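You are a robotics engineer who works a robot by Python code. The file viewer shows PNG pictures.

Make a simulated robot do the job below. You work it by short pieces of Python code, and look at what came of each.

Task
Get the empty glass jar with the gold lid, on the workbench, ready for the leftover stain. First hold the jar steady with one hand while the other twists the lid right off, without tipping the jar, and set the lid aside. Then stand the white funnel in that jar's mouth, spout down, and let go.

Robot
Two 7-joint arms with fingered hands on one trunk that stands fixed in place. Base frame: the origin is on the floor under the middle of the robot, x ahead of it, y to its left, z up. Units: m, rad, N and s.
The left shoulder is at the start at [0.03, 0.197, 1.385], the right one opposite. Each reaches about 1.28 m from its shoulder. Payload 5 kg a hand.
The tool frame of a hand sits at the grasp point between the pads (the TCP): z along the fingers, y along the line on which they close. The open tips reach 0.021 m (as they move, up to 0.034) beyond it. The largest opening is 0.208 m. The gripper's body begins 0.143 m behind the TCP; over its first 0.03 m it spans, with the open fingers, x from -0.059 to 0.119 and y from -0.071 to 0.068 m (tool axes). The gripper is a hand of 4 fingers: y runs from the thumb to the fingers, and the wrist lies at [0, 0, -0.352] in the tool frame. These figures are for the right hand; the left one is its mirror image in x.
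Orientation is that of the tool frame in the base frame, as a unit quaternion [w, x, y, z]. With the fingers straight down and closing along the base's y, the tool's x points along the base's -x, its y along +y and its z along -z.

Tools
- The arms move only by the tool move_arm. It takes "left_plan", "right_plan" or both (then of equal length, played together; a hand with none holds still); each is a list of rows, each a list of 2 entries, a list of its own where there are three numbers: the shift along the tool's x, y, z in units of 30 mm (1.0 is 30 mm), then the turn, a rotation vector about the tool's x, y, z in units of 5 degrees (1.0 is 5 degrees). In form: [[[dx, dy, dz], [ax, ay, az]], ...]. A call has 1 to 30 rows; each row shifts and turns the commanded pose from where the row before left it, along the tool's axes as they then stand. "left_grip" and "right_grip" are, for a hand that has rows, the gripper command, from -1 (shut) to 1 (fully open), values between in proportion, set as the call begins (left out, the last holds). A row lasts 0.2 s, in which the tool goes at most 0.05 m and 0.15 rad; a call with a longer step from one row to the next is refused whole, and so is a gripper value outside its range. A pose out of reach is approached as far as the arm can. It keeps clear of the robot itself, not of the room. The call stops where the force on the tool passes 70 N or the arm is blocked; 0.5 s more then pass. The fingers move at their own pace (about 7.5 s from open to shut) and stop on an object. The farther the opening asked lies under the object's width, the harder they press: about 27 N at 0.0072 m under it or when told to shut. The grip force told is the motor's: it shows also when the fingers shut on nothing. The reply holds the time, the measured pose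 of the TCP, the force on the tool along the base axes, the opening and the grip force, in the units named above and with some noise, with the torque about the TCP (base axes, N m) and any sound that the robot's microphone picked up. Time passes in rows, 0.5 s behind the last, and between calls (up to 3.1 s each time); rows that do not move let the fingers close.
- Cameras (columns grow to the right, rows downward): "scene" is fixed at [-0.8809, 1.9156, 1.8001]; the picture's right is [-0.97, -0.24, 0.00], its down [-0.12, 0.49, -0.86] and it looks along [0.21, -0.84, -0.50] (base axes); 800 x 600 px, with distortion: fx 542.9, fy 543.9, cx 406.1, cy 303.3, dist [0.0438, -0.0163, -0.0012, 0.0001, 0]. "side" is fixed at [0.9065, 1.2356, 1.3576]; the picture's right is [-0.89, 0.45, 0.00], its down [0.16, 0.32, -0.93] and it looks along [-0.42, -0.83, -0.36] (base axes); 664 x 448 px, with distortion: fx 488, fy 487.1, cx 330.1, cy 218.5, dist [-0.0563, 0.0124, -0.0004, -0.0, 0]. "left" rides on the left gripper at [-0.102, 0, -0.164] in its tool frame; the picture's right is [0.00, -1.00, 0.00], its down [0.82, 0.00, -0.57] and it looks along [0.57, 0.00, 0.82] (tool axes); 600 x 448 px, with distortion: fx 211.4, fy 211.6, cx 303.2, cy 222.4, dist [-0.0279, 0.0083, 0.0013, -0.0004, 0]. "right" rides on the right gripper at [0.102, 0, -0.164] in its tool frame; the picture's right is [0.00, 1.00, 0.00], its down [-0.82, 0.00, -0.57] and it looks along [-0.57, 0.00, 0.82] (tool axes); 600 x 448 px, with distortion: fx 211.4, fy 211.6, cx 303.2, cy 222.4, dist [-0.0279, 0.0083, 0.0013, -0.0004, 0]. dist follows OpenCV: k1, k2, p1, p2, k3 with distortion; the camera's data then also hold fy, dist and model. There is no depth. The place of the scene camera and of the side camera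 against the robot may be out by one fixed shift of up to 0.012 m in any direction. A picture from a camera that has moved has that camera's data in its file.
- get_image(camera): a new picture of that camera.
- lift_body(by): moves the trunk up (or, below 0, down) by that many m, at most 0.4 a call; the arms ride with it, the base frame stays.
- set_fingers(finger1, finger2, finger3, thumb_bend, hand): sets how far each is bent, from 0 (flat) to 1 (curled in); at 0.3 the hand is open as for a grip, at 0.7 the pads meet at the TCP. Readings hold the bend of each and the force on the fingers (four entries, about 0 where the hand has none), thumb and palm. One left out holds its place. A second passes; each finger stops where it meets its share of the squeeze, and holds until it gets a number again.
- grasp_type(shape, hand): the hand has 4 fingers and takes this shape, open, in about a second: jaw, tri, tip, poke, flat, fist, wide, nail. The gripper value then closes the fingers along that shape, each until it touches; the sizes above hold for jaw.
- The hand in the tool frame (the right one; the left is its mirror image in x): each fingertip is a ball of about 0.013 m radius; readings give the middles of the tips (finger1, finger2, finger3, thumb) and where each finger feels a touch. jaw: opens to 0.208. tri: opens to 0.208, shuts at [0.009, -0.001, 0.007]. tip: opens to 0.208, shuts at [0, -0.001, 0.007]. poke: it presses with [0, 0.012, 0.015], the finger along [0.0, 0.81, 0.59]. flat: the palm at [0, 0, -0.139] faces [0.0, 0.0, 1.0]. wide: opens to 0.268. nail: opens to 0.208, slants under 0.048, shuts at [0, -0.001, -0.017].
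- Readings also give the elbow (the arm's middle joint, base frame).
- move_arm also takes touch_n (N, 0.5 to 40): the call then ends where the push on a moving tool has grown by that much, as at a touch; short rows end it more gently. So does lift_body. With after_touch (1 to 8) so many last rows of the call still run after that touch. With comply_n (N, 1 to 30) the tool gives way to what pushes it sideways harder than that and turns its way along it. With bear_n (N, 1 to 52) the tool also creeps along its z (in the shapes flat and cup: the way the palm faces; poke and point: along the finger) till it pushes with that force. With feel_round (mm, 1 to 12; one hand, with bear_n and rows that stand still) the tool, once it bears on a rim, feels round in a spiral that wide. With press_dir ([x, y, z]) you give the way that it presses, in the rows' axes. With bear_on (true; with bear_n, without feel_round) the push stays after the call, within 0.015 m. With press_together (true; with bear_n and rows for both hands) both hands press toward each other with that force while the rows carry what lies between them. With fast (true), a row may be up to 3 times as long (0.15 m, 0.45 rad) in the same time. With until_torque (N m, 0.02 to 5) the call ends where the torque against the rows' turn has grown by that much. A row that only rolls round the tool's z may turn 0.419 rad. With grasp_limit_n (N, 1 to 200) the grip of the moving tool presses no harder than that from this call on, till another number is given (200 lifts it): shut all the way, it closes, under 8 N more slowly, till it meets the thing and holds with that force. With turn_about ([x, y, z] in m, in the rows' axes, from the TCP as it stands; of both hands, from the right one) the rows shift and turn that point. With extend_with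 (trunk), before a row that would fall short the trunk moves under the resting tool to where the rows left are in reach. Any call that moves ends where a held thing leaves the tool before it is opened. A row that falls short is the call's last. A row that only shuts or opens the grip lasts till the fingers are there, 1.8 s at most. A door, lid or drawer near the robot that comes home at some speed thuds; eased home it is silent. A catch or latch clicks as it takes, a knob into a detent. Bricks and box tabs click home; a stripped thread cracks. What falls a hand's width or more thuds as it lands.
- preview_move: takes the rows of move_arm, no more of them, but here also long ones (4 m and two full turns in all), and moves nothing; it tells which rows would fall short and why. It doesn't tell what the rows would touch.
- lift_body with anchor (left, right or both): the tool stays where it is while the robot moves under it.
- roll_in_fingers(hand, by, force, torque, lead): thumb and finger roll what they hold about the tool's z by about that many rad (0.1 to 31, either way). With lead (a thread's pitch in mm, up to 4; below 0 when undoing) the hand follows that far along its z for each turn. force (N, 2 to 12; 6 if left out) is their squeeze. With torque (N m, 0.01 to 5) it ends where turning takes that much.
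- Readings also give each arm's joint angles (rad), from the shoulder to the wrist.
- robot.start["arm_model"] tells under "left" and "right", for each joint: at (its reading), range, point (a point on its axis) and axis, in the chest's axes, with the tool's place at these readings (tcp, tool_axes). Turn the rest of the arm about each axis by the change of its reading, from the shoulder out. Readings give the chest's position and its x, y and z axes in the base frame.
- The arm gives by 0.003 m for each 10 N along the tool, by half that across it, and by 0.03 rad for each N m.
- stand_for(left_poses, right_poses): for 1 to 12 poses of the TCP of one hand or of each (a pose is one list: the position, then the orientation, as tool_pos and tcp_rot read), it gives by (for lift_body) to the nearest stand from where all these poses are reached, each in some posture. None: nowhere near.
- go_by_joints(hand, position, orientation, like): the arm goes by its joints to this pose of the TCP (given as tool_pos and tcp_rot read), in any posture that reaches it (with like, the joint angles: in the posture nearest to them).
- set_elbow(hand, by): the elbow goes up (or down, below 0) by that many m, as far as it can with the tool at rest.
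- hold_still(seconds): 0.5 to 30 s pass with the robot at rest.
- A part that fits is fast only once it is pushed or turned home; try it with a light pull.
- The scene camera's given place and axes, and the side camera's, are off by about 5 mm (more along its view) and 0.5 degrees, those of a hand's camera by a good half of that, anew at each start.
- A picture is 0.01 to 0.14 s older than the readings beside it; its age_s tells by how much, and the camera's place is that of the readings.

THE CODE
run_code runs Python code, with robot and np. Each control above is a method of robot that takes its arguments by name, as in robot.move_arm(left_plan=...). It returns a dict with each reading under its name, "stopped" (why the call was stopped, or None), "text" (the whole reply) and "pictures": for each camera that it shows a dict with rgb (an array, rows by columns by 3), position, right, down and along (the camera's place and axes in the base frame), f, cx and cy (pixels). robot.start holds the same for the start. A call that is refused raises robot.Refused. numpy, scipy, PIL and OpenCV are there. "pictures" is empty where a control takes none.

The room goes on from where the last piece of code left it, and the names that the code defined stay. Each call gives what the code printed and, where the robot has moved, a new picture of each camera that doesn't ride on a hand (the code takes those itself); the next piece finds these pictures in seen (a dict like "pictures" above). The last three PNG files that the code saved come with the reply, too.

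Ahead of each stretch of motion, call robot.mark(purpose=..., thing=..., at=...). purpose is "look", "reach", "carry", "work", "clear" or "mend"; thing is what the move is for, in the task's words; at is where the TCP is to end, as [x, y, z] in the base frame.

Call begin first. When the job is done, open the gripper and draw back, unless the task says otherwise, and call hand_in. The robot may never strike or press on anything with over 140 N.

Request:
begin()

```text
The code runs in /workdir/runs/start0.
clock: 0.0
left_tool_pos: [0.6226, 0.2045, 1.2611]
left_tcp_rot: [-0.001, 0.0, 1.0, 0.0]
left_ft_force: [0.6, 0.0, 0.4]
left_ft_torque: [-0.02, 0.01, 0.0]
left_width: 0.208
left_finger_force: 0.2
left_shape: jaw
left_bend: [0.3, 0.3, 0.3, 0.3]
left_finger forces: [0.0, 0.1, 0.0, 0.1, 0.0, 0.1]
left_fingertips: [[-0.0373, 0.1169, 0.0079], [0.0004, 0.1172, 0.0081], [0.0366, 0.1168, 0.0074], [-0.0007, -0.1205, 0.0057]]
left_joint angles: [-0.051, 0.347, 0.089, 1.831, -0.436, 1.056, 1.941]
left_elbow: [0.2326, 0.333, 1.8022]
right_tool_pos: [0.4564, -0.3128, 1.2595]
right_tcp_rot: [-0.001, 0.0, 1.0, 0.001]
right_ft_force: [-0.5, -0.1, -0.2]
right_ft_torque: [0.0, 0.01, 0.02]
right_width: 0.2078
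right_finger_force: 0.2
right_shape: jaw
right_bend: [0.3, 0.3, 0.3, 0.3]
right_finger forces: [0.0, 0.0, 0.0, 0.0, 0.1, 0.0]
right_fingertips: [[0.0369, 0.1161, 0.009], [-0.0001, 0.1158, 0.0101], [-0.0372, 0.115, 0.009], [0.0007, -0.1188, 0.0058]]
right_joint angles: [0.007, -0.009, -0.063, 2.204, -0.429, 0.963, -1.389]
right_elbow: [0.0685, -0.3638, 1.8338]
trunk travel left (down, up): [-0.237, 0.253]
chest position: [0.0045, -0.0003, 1.3831]
chest axes: [[1.0, 0.0, -0.0029], [0.0, 1.0, 0.0002], [0.0029, -0.0002, 1.0]]
at 0 s; pictures: scene, side
```

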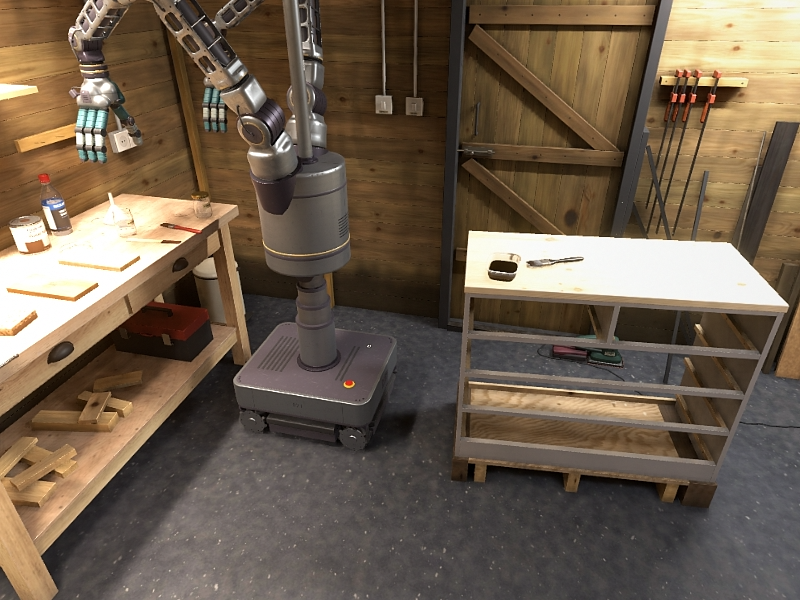

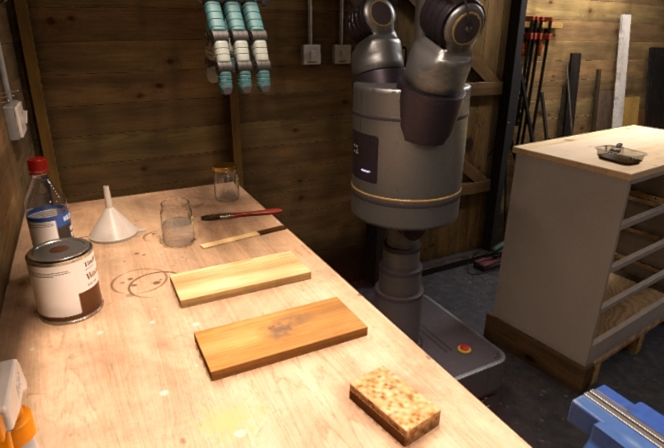

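```python
from PIL import Image
import cv2
print(robot.start.keys())
print(robot.start['arm_model'])
P={}
for c in ['scene','side','left','right']:
    r=robot.get_image(camera=c)
    P[c]=r['pictures'][c]
    print(c,{k:v for k,v in P[c].items() if k!='rgb'})
Image.fromarray(P['left']['rgb']).resize((1200,896),Image.LANCZOS).save('l.png')
Image.fromarray(P['right']['rgb']).resize((1200,896),Image.LANCZOS).save('r.png')
def crop(p,box,s,fn):
    im=Image.fromarray(p['rgb']).crop(box); im=im.resize((im.width*s,im.height*s),Image.BICUBIC); im.save(fn); return im
crop(P['side'],(60,140,300,270),6,'s.png')
```

```text
dict_keys(['stopped', 'text', 'clock', 'left_tool_pos', 'left_tcp_rot', 'left_ft_force', 'left_ft_torque', 'left_width', 'left_finger_force', 'left_shape', 'left_bend', 'left_finger forces', 'left_fingertips', 'left_joint angles', 'left_elbow', 'right_tool_pos', 'right_tcp_rot', 'right_ft_force', 'right_ft_torque', 'right_width', 'right_finger_force', 'right_shape', 'right_bend', 'right_finger forces', 'right_fingertips', 'right_joint angles', 'right_elbow', 'trunk travel left (down, up)', 'chest position', 'chest axes', 'pictures', 'arm_model'])
{'left': {'at': [-0.05027, 0.34662, 0.08971, 1.83102, -0.43686, 1.05592, 1.94098], 'range': [[-2.25147, 2.25147], [-1.46608, 2.05949], [-2.56563, 2.56563], [0.03491, 2.56563], [-2.86234, 2.86234], [-2.00713, 2.00713], [-3.00197, 3.00197]], 'point': [[0.0264, 0.1361, -0.1654], [0.0259, 0.1972, 0.0017], [0.0743, 0.2412, 0.1295], [0.2272, 0.3334, 0.4161], [0.3665, 0.299, 0.3812], [0.6109, 0.2044, 0.2345], [0.6112, 0.2044, 0.1645]], 'axis': [[-0.0027, 0.3431, 0.9393], [0.0512, 0.9381, -0.3426], [-0.3367, -0.3067, -0.8903], [0.1352, 0.9199, -0.3681], [-0.8138, 0.315, 0.4883], [0.3616, 0.9323, 0.0012], [-0.0048, 0.0005, 1.0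]], 'slides': [False, False, False, False, False, False, False], 'tcp': [0.6126, 0.2042, -0.1176], 'tool_axes': [[-1.0, -0.0002, -0.0048], [-0.0002, 1.0, -0.0005], [0.0048, -0.0005, -1.0]]}, 'right': {'at': [0.00698, -0.0082, -0.06248, 2.20487, -0.42987, 0.96307, -1.38946], 'range': [[-2.25147, 2.25147], [-1.46608, 2.05949], [-2.56563, 2.56563], [0.03491, 2.56563], [-2.86234, 2.86234], [-2.00713, 2.00713], [-3.00197, 3.00197]], 'point': [[0.0264, -0.1355, -0.1654], [0.0259, -0.1965, 0.0018], [0.0244, -0.2457, 0.1367], [0.0637, -0.3634, 0.4507], [0.2033, -0.3561, 0.4028], [0.4466, -0.3116, 0.2325], [0.4469, -0.3116, 0.1625]], 'axis': [[0.0027, 0.3427, -0.9395], [0.0059, 0.9394, 0.3427], [-0.011, -0.3426, 0.9394], [0.0684, 0.937, 0.3425], [0.8102, 0.1482, -0.5671], [-0.1804, 0.9836, -0.0008], [0.0049, 0.0001, -1.0]], 'slides': [False, False, False, False, False, False, False], 'tcp': [0.4483, -0.3116, -0.1196], 'tool_axes': [[-1.0, -0.0001, -0.0049], [-0.0001, 1.0, 0.0001], [0.0049, 0.0001, -1.0]]}}
scene {'position': array([-0.8809,  1.9156,  1.8001]), 'right': array([-0.9711, -0.2385,  0.    ]), 'down': array([-0.1197,  0.4874, -0.8649]), 'along': array([ 0.2063, -0.84  , -0.5019]), 'f': 542.9, 'cx': 406.1, 'cy': 303.3, 'fy': 543.9, 'dist': array([ 0.0438, -0.0163, -0.0012,  0.0001,  0.    ]), 'model': 'radial', 'age_s': 0.091}
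side {'position': array([0.9065, 1.2356, 1.3576]), 'right': array([-0.8934,  0.4493,  0.    ]), 'down': array([ 0.1619,  0.322 , -0.9328]), 'along': array([-0.4191, -0.8333, -0.3604]), 'f': 488.0, 'cx': 330.1, 'cy': 218.5, 'fy': 487.1, 'dist': array([-0.0563,  0.0124, -0.0004, -0.    ,  0.    ]), 'model': 'radial', 'age_s': 0.079}
left {'position': array([0.7224, 0.2033, 1.4244]), 'right': array([ 4.3e-03, -1.0e+00,  1.0e-04]), 'down': array([-0.8203, -0.0035,  0.5719]), 'along': array([-0.5719, -0.0025, -0.8203]), 'f': 211.4, 'cx': 303.2, 'cy': 222.4, 'fy': 211.6, 'dist': array([-0.0279,  0.0083,  0.0013, -0.0004,  0.    ]), 'model': 'radial', 'age_s': 0.028}
right {'position': array([ 0.3539, -0.3115,  1.4235]), 'right': array([4.3e-03, 1.0e+00, 4.0e-04]), 'down': array([ 0.8208, -0.0038,  0.5711]), 'along': array([ 0.5711, -0.0021, -0.8209]), 'f': 211.4, 'cx': 303.2, 'cy': 222.4, 'fy': 211.6, 'dist': array([-0.0279,  0.0083,  0.0013, -0.0004,  0.    ]), 'model': 'radial', 'age_s': 0.044}
at 0 s; pictures: l.png, r.png, s.png
```

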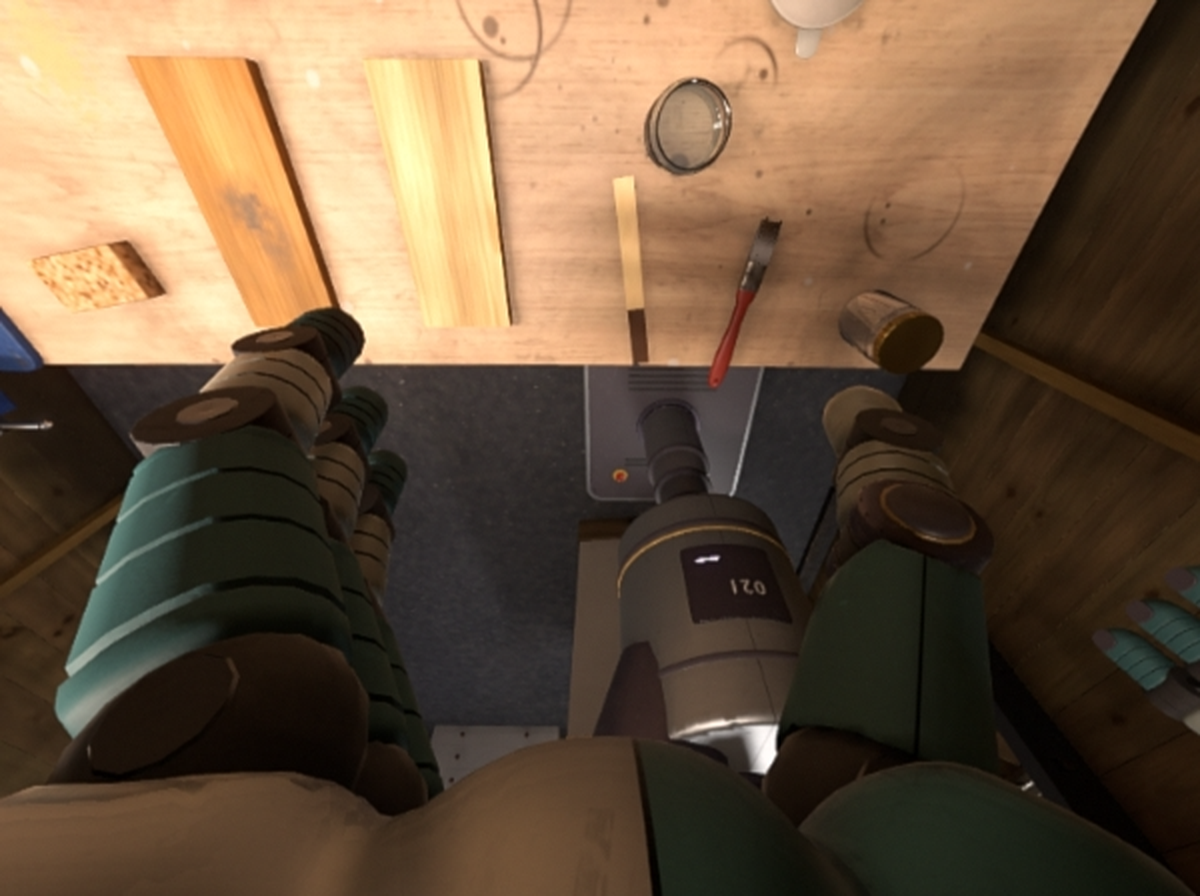

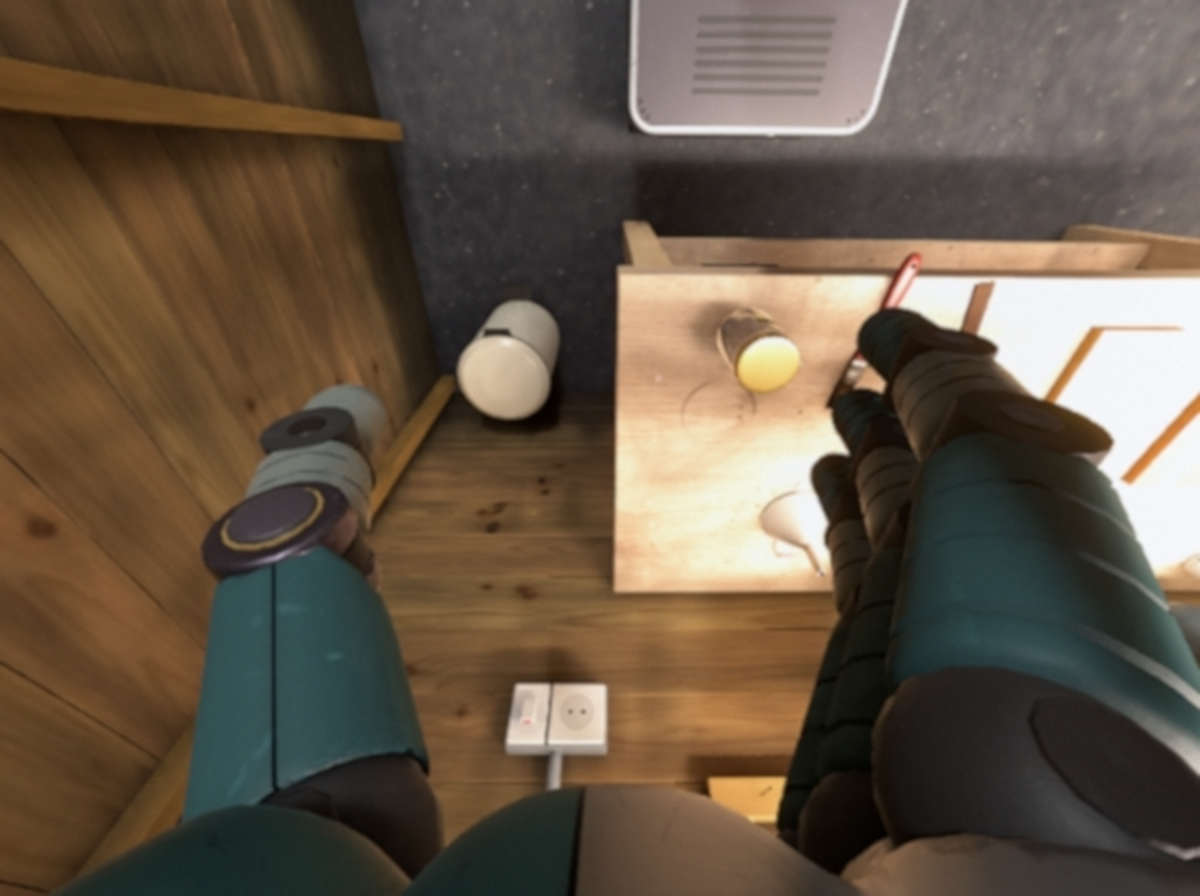

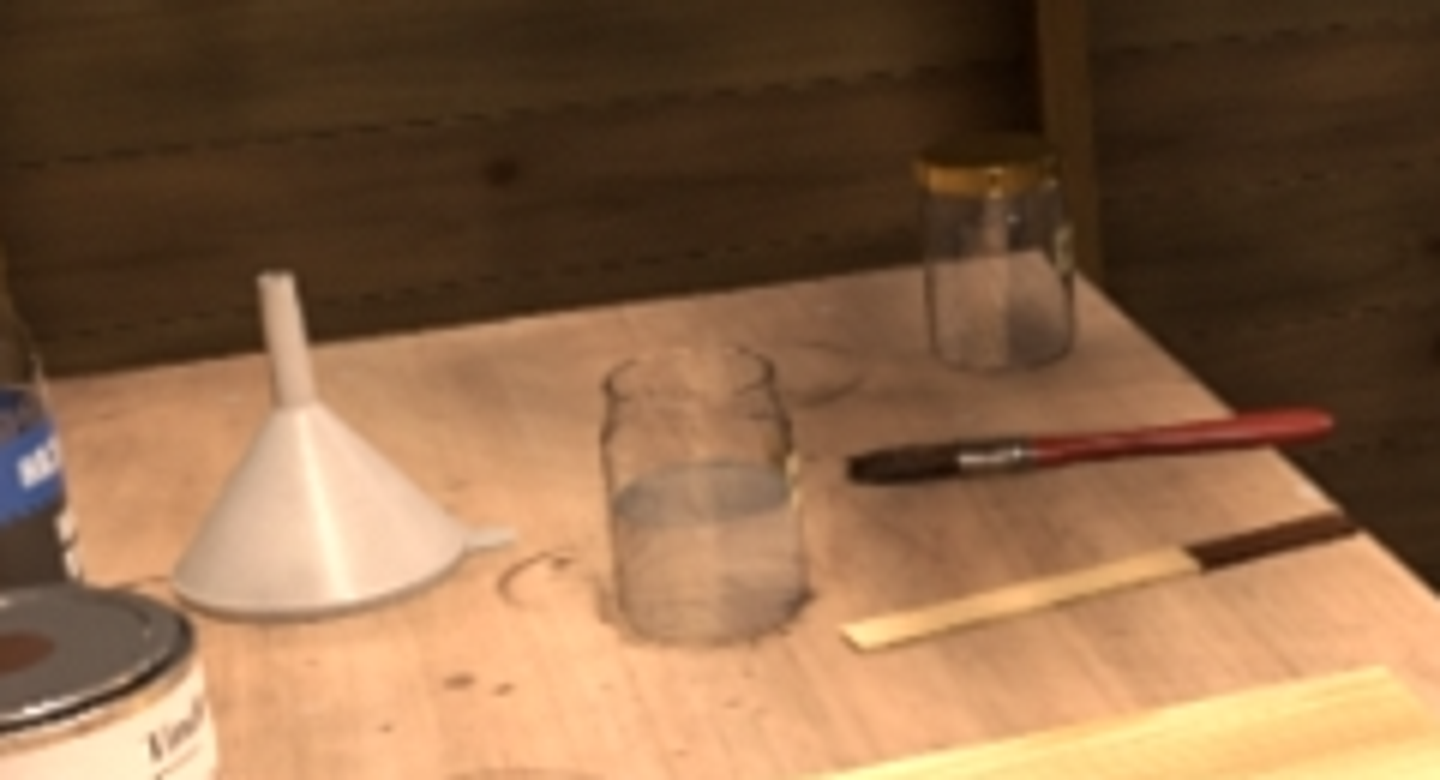

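```python
from PIL import ImageDraw
from scipy.spatial.transform import Rotation as Rot
def KD(p):
    return np.array([[p['f'],0,p['cx']],[0,p.get('fy',p['f']),p['cy']],[0,0,1]]), np.array(p['dist'],float)
def RC(p):
    R=np.array([p['right'],p['down'],p['along']],float)
    u,s,vt=np.linalg.svd(R); return u@vt
def ray(p,uv):
    K,D=KD(p)
    n=cv2.undistortPointsIter(np.array([[uv]],float),K,D,None,None,(3,100,1e-10))[0,0]
    d=RC(p).T@np.array([n[0],n[1],1]); return np.array(p['position'],float),d/np.linalg.norm(d)
def proj(p,X):
    K,D=KD(p); X=np.atleast_2d(np.array(X,float))
    Xc=(X-np.array(p['position']))@RC(p).T
    uv,_=cv2.projectPoints(Xc,np.zeros(3),np.zeros(3),K,D); return uv[:,0]
def tri(obs):
    A=np.zeros((3,3));b=np.zeros(3)
    for p,uv in obs:
        o,d=ray(p,uv);M=np.eye(3)-np.outer(d,d);A+=M;b+=M@o
    X=np.linalg.solve(A,b)
    return X,[np.round(proj(p,X)[0]-uv,1) for p,uv in obs]
def onz(p,uv,z):
    o,d=ray(p,uv);return o+d*(z-o[2])/d[2]
def gcrop(p,box,s,fn=None,pts=None,step=10,gain=1):
    a=p['rgb']
    if gain!=1: a=(255*(a/255.)**(1/gain)).astype(np.uint8)
    im=Image.fromarray(a).crop(box); im=im.resize((im.width*s,im.height*s),Image.BICUBIC)
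    d=ImageDraw.Draw(im)
    for u in range((box[0]//step+1)*step,box[2],step):
        x=(u-box[0]+.5)*s; d.line([(x,0),(x,8)],fill=(0,255,0)); d.text((x+2,8),str(u),fill=(0,255,0))
    for v in range((box[1]//step+1)*step,box[3],step):
        y=(v-box[1]+.5)*s; d.line([(0,y),(8,y)],fill=(0,255,0)); d.text((10,y-5),str(v),fill=(0,255,0))
    if pts is not None:
        for u,v in proj(p,pts):
            x=(u-box[0]+.5)*s;y=(v-box[1]+.5)*s; d.ellipse([x-1,y-1,x+1,y+1],fill=(0,80,255))
    if fn: im.save(fn)
    return im
def hcat(ims,fn):
    W=sum(i.width for i in ims);H=max(i.height for i in ims);o=Image.new('RGB',(W,H));x=0
    for i in ims:o.paste(i,(x,0));x+=i.width
    o.save(fn)
hcat([gcrop(P['left'],(405,130,495,200),8),gcrop(P['right'],(340,135,420,205),8)],'a.png')
hcat([gcrop(P['side'],(200,150,260,215),10),gcrop(P['scene'],(175,175,245,240),10)],'b.png')
hcat([gcrop(P['right'],(365,230,430,300),10),gcrop(P['scene'],(85,180,155,250),10,gain=.5)],'c.png')
```

```text
at 0 s; pictures: a.png, b.png, c.png
```

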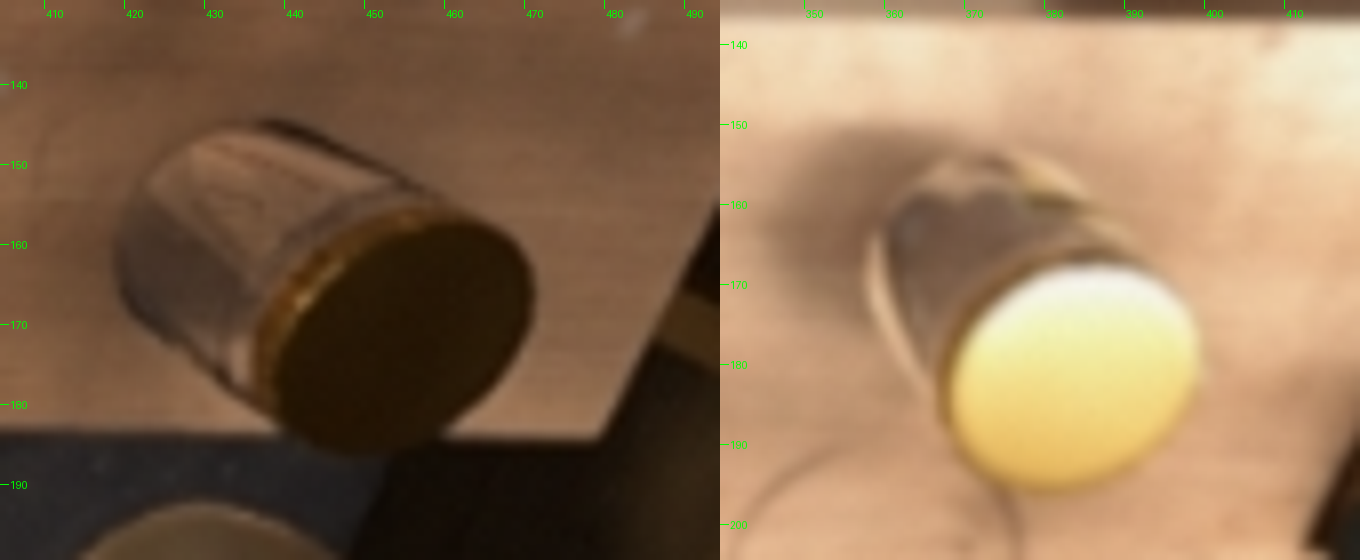

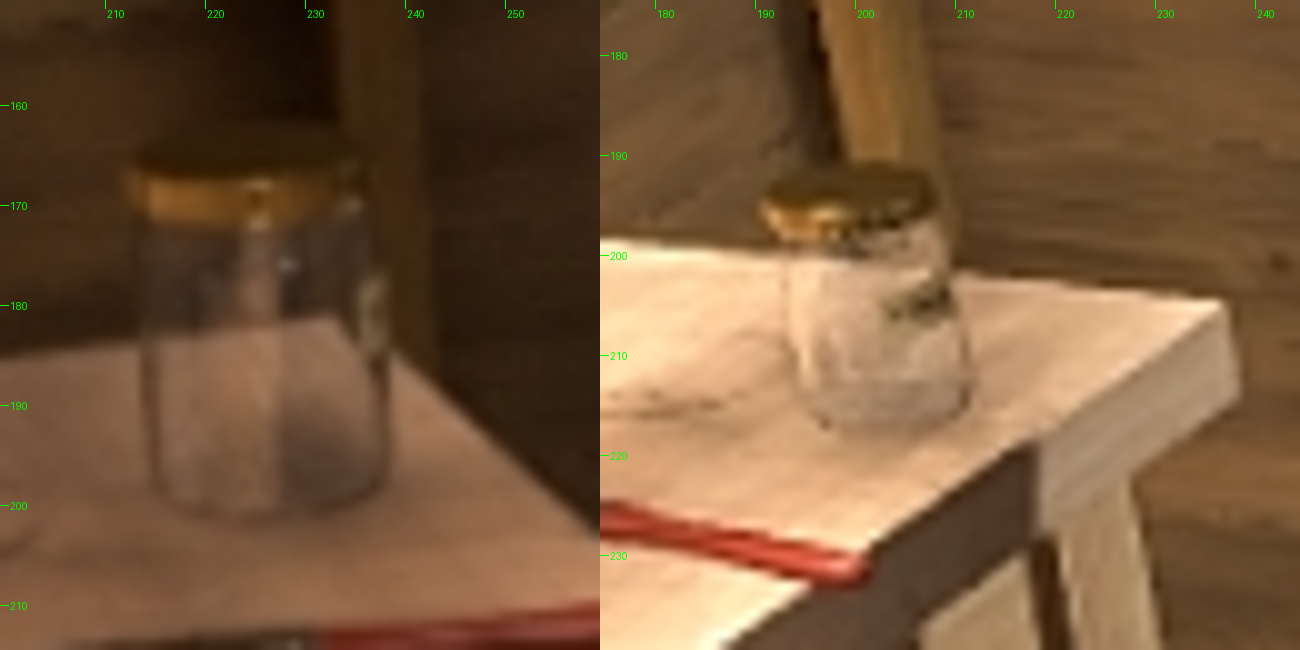

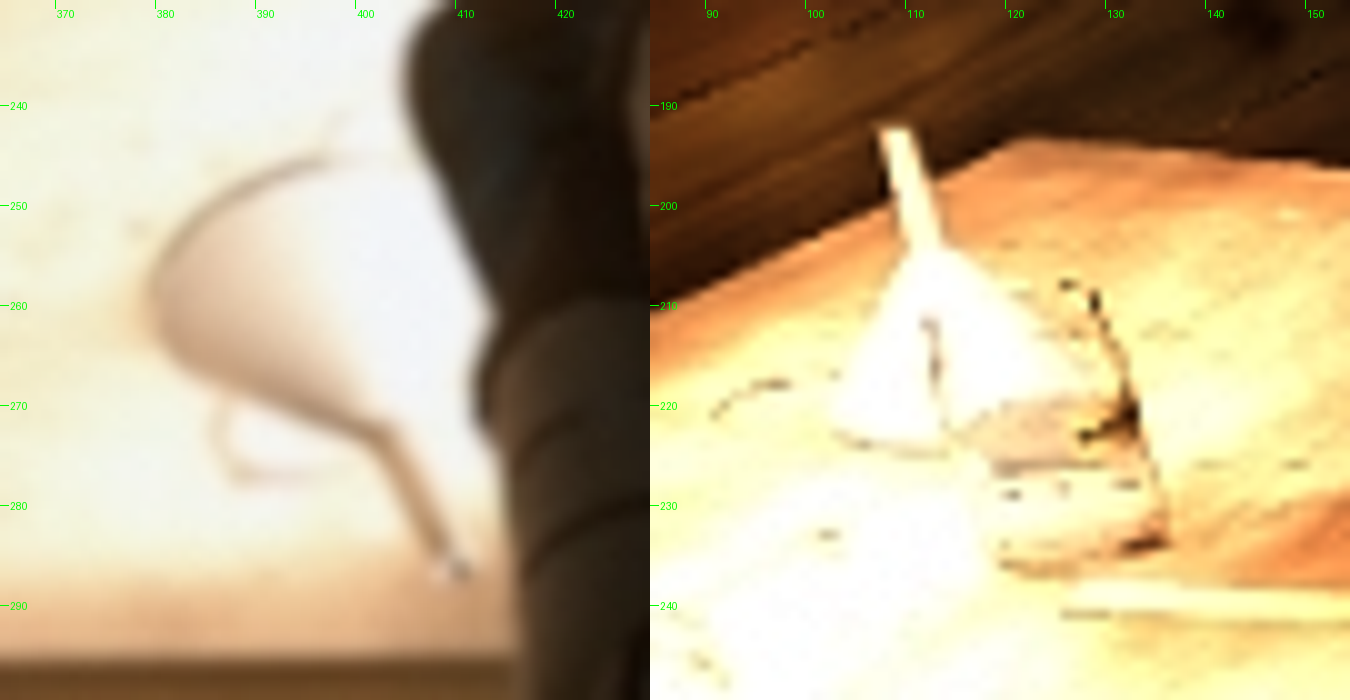

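```python
np.set_printoptions(precision=4,suppress=True,linewidth=150)
L,Rr,S,C=P['left'],P['right'],P['side'],P['scene']
print('lid',tri([(L,(455,171.8)),(Rr,(383.8,181.5)),(S,(223.7,164.5)),(C,(199.3,192.8))]))
print('lid LR',tri([(L,(455,171.8)),(Rr,(383.8,181.5))]))
print('corner',tri([(L,(479.6,184.3)),(Rr,(308.5,136.3)),(S,(233,181.3)),(C,(236.6,204.7))]))
print('funnel tip',tri([(Rr,(409.8,286.4)),(S,(105.7,185.2)),(C,(109,192.3))]))
print('funnel neck',tri([(Rr,(403,273)),(S,(108.7,206.5)),(C,(112.2,204))]))
hcat([gcrop(P['side'],(75,175,155,255),10),gcrop(P['left'],(375,0,445,40),8)],'a.png')
hcat([gcrop(P['right'],(295,100,345,150),10),gcrop(P['right'],(290,275,340,320),10)],'b.png')
gcrop(P['scene'],(0,60,330,330),4,'c.png',step=20)
```

```text
lid (array([ 0.5572, -0.131 ,  0.9966]), [array([3.7, 0.3]), array([1.1, 5.9]), array([ 2.6, -0.8]), array([1.3, 2.8])])
lid LR (array([ 0.551 , -0.1318,  0.9827]), [array([-0.9,  0.6]), array([-0.6,  0.7])])
corner (array([ 0.4853, -0.2955,  0.8932]), [array([ 4. , -0.7]), array([1.4, 5.7]), array([ 3.4, -1.2]), array([1.3, 2.2])])
funnel tip (array([0.8882, 0.0132, 1.0188]), [array([0.9, 4. ]), array([ 0.6, -0.5]), array([1.9, 2.4])])
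funnel neck (array([0.8891, 0.0129, 0.9657]), [array([0.8, 4. ]), array([ 0.8, -0.8]), array([2. , 2.6])])
at 0 s; pictures: a.png, b.png, c.png
```

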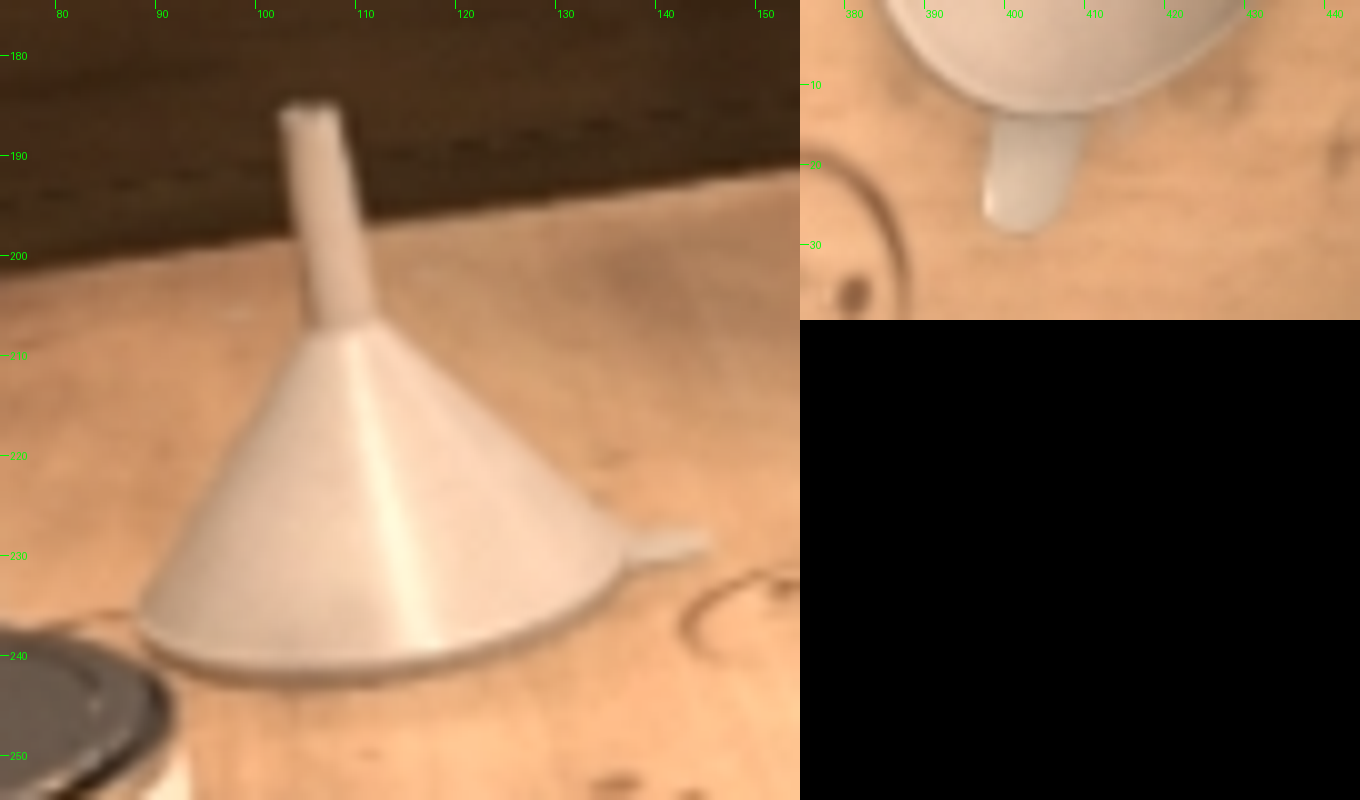

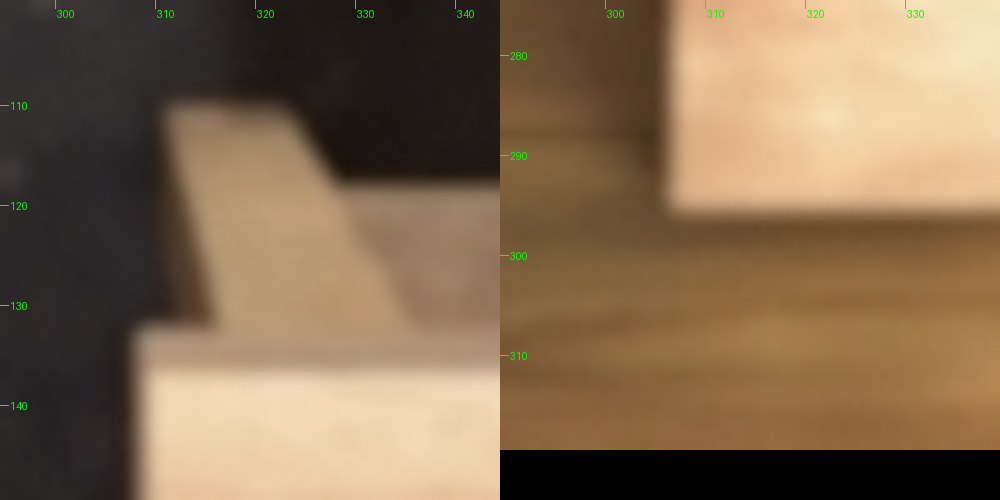

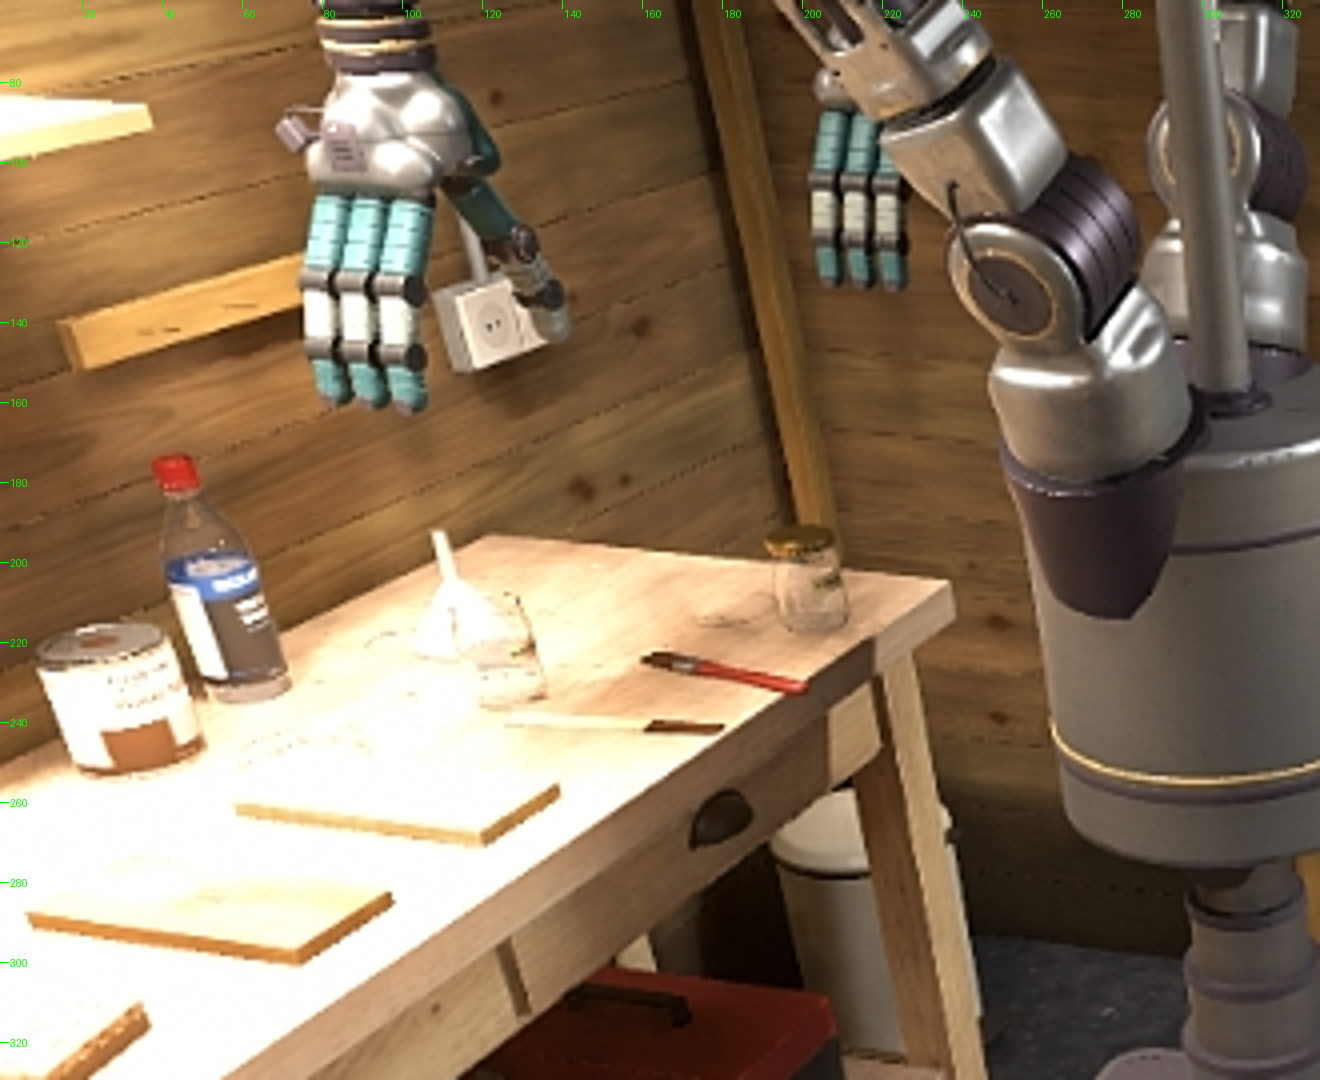

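```python
st=robot.start
def pose(r,h):
    q=r[h+'_tcp_rot']; return np.array(r[h+'_tool_pos'],float), Rot.from_quat([q[1],q[2],q[3],q[0]]).as_matrix()
def tips(r,h):
    p,R=pose(r,h); return p+np.array(r[h+'_fingertips'])@R.T
T=np.vstack([tips(st,'left'),tips(st,'right')])
print(T, proj(S,T), proj(C,T))
hcat([gcrop(S,(195,40,285,105),8,pts=T),gcrop(C,(70,120,150,170),8,pts=T)],'a.png')
gcrop(S,(160,195,330,320),8,'b.png')
gcrop(L,(170,15,400,205),6,'c.png')
```

```text
[[ 0.6599  0.3214  1.2531]
 [ 0.6222  0.3217  1.253 ]
 [ 0.586   0.3213  1.2538]
 [ 0.6233  0.084   1.2554]
 [ 0.4195 -0.1967  1.2508]
 [ 0.4565 -0.197   1.2496]
 [ 0.4936 -0.1978  1.2507]
 [ 0.4557 -0.4316  1.2535]] [[227.7912  91.4654]
 [247.3234  90.4196]
 [265.3595  88.9584]
 [215.2561  79.1556]
 [259.7081  70.0084]
 [247.6784  70.8925]
 [235.2777  71.0136]
 [226.3156  65.1144]] [[ 87.5963 163.4062]
 [ 96.9341 164.2929]
 [106.0268 164.8391]
 [140.846  146.9341]
 [226.7797 135.0945]
 [218.9253 134.8009]
 [211.0644 133.9464]
 [245.8096 122.3361]]
at 0 s; pictures: a.png, b.png, c.png
```

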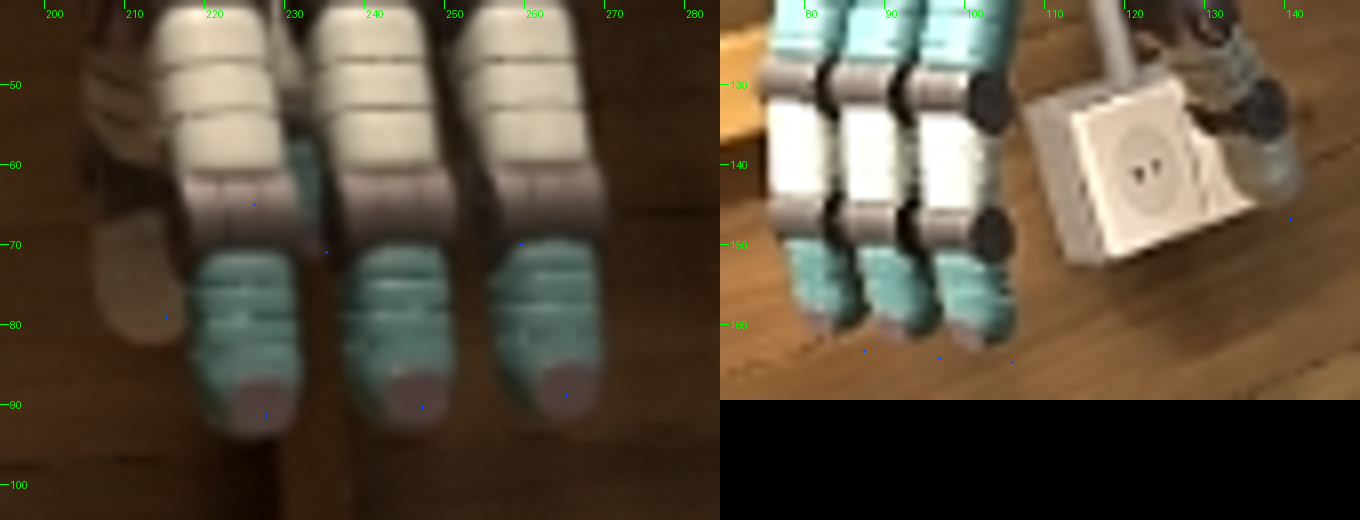

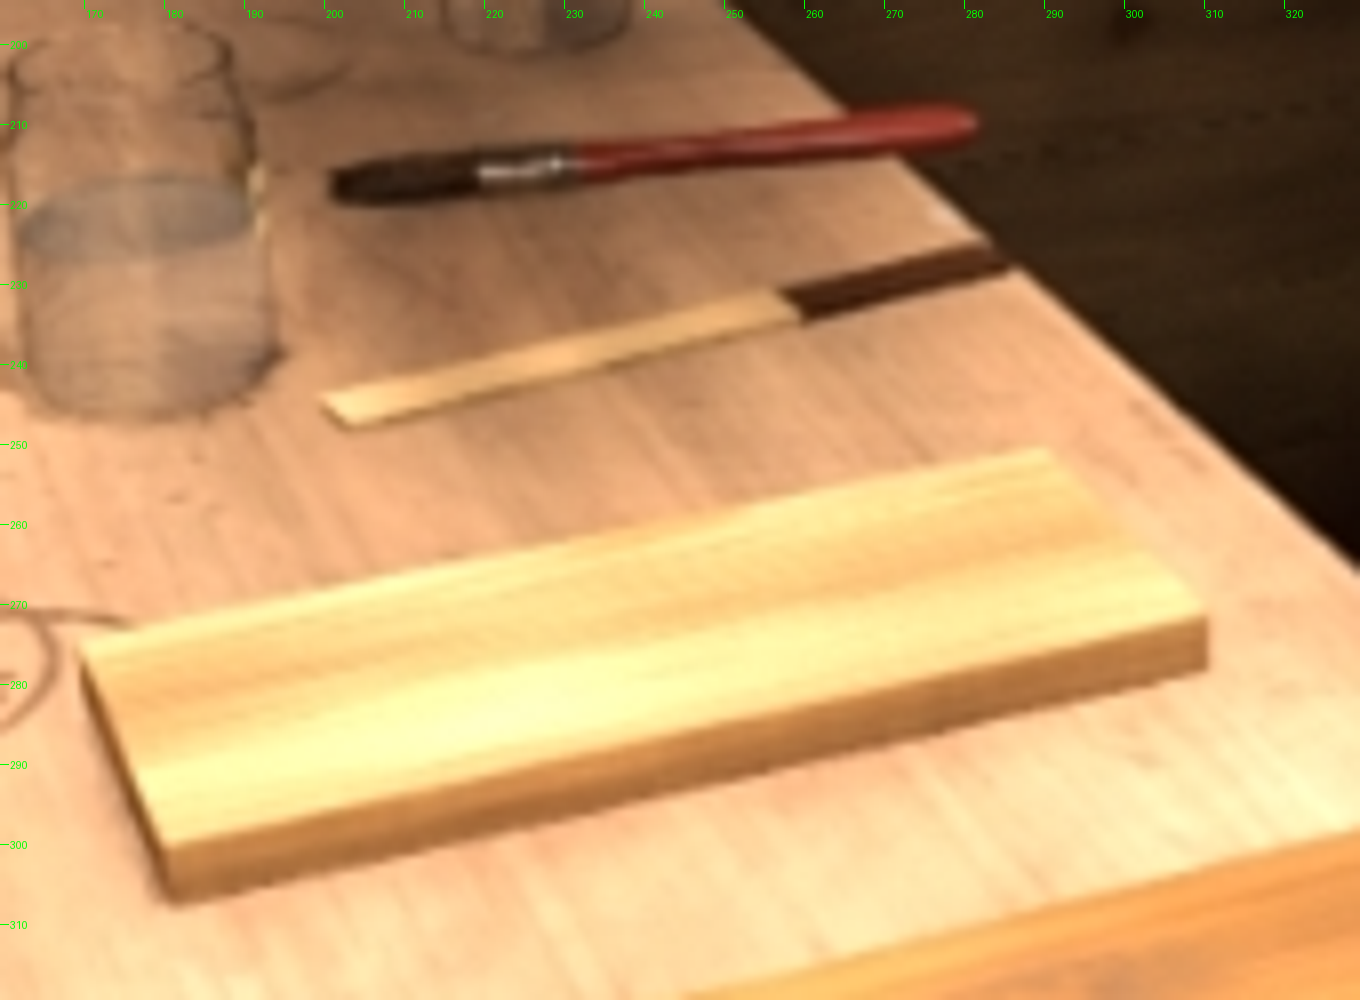

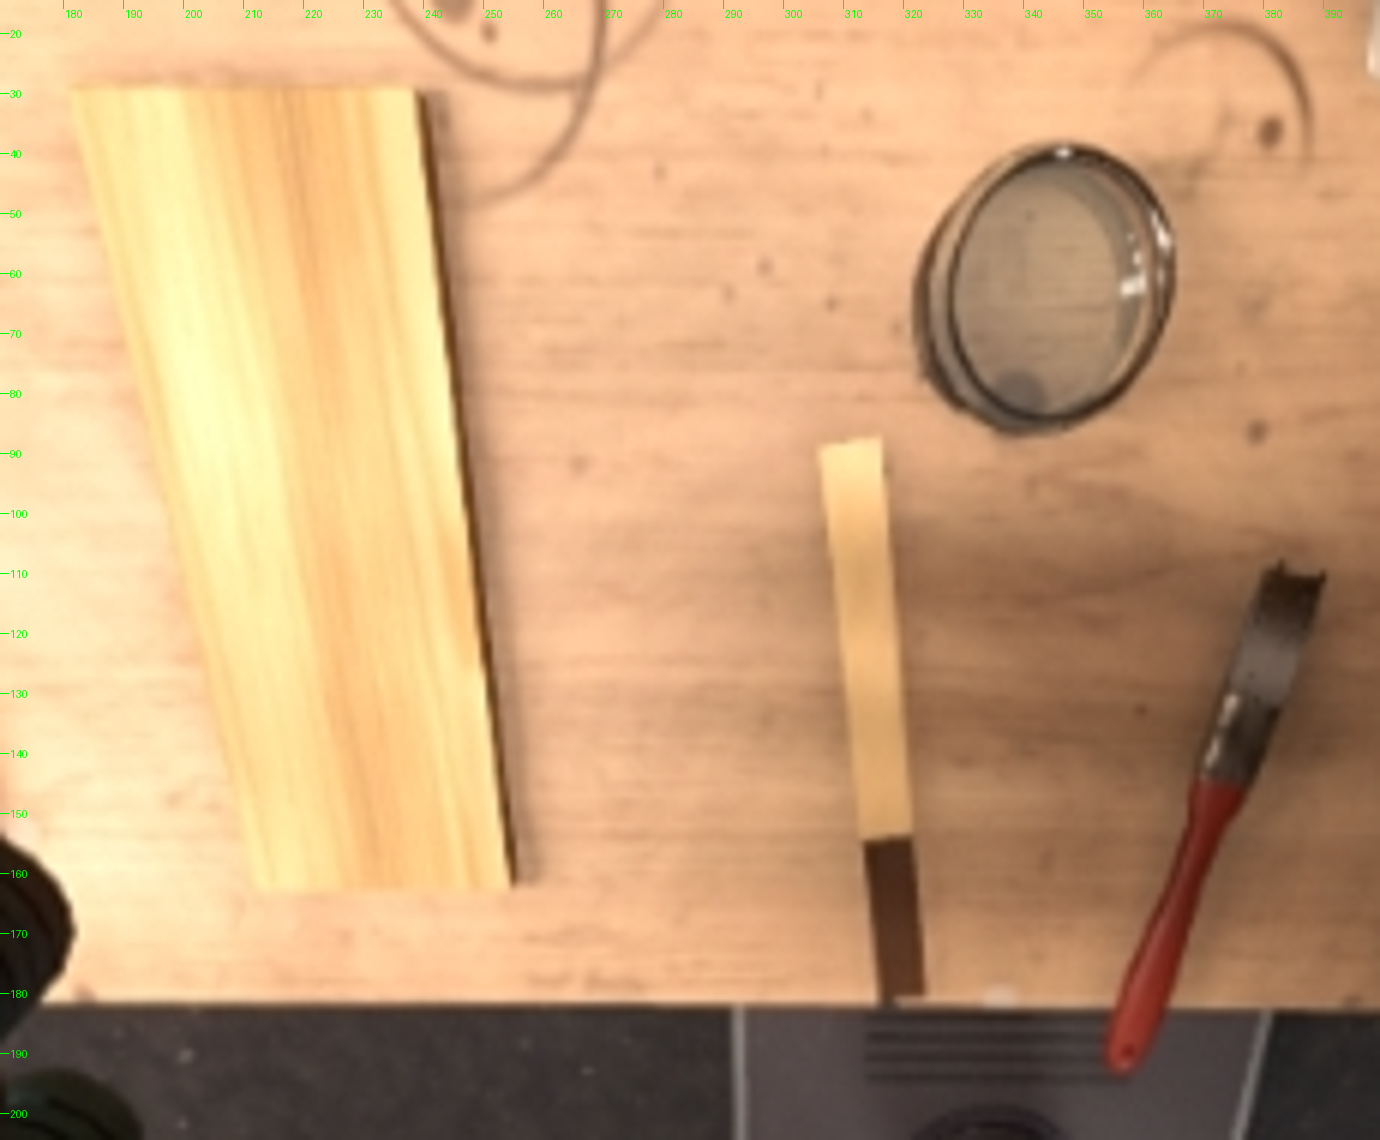

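```python
gcrop(Rr,(420,110,600,250),7,'a.png')
gcrop(C,(50,205,215,280),8,'b.png')
hcat([gcrop(C,(195,110,240,145),10,pts=T),gcrop(S,(0,140,110,330),5)],'c.png')
```

```text
at 0 s; pictures: a.png, b.png, c.png
```

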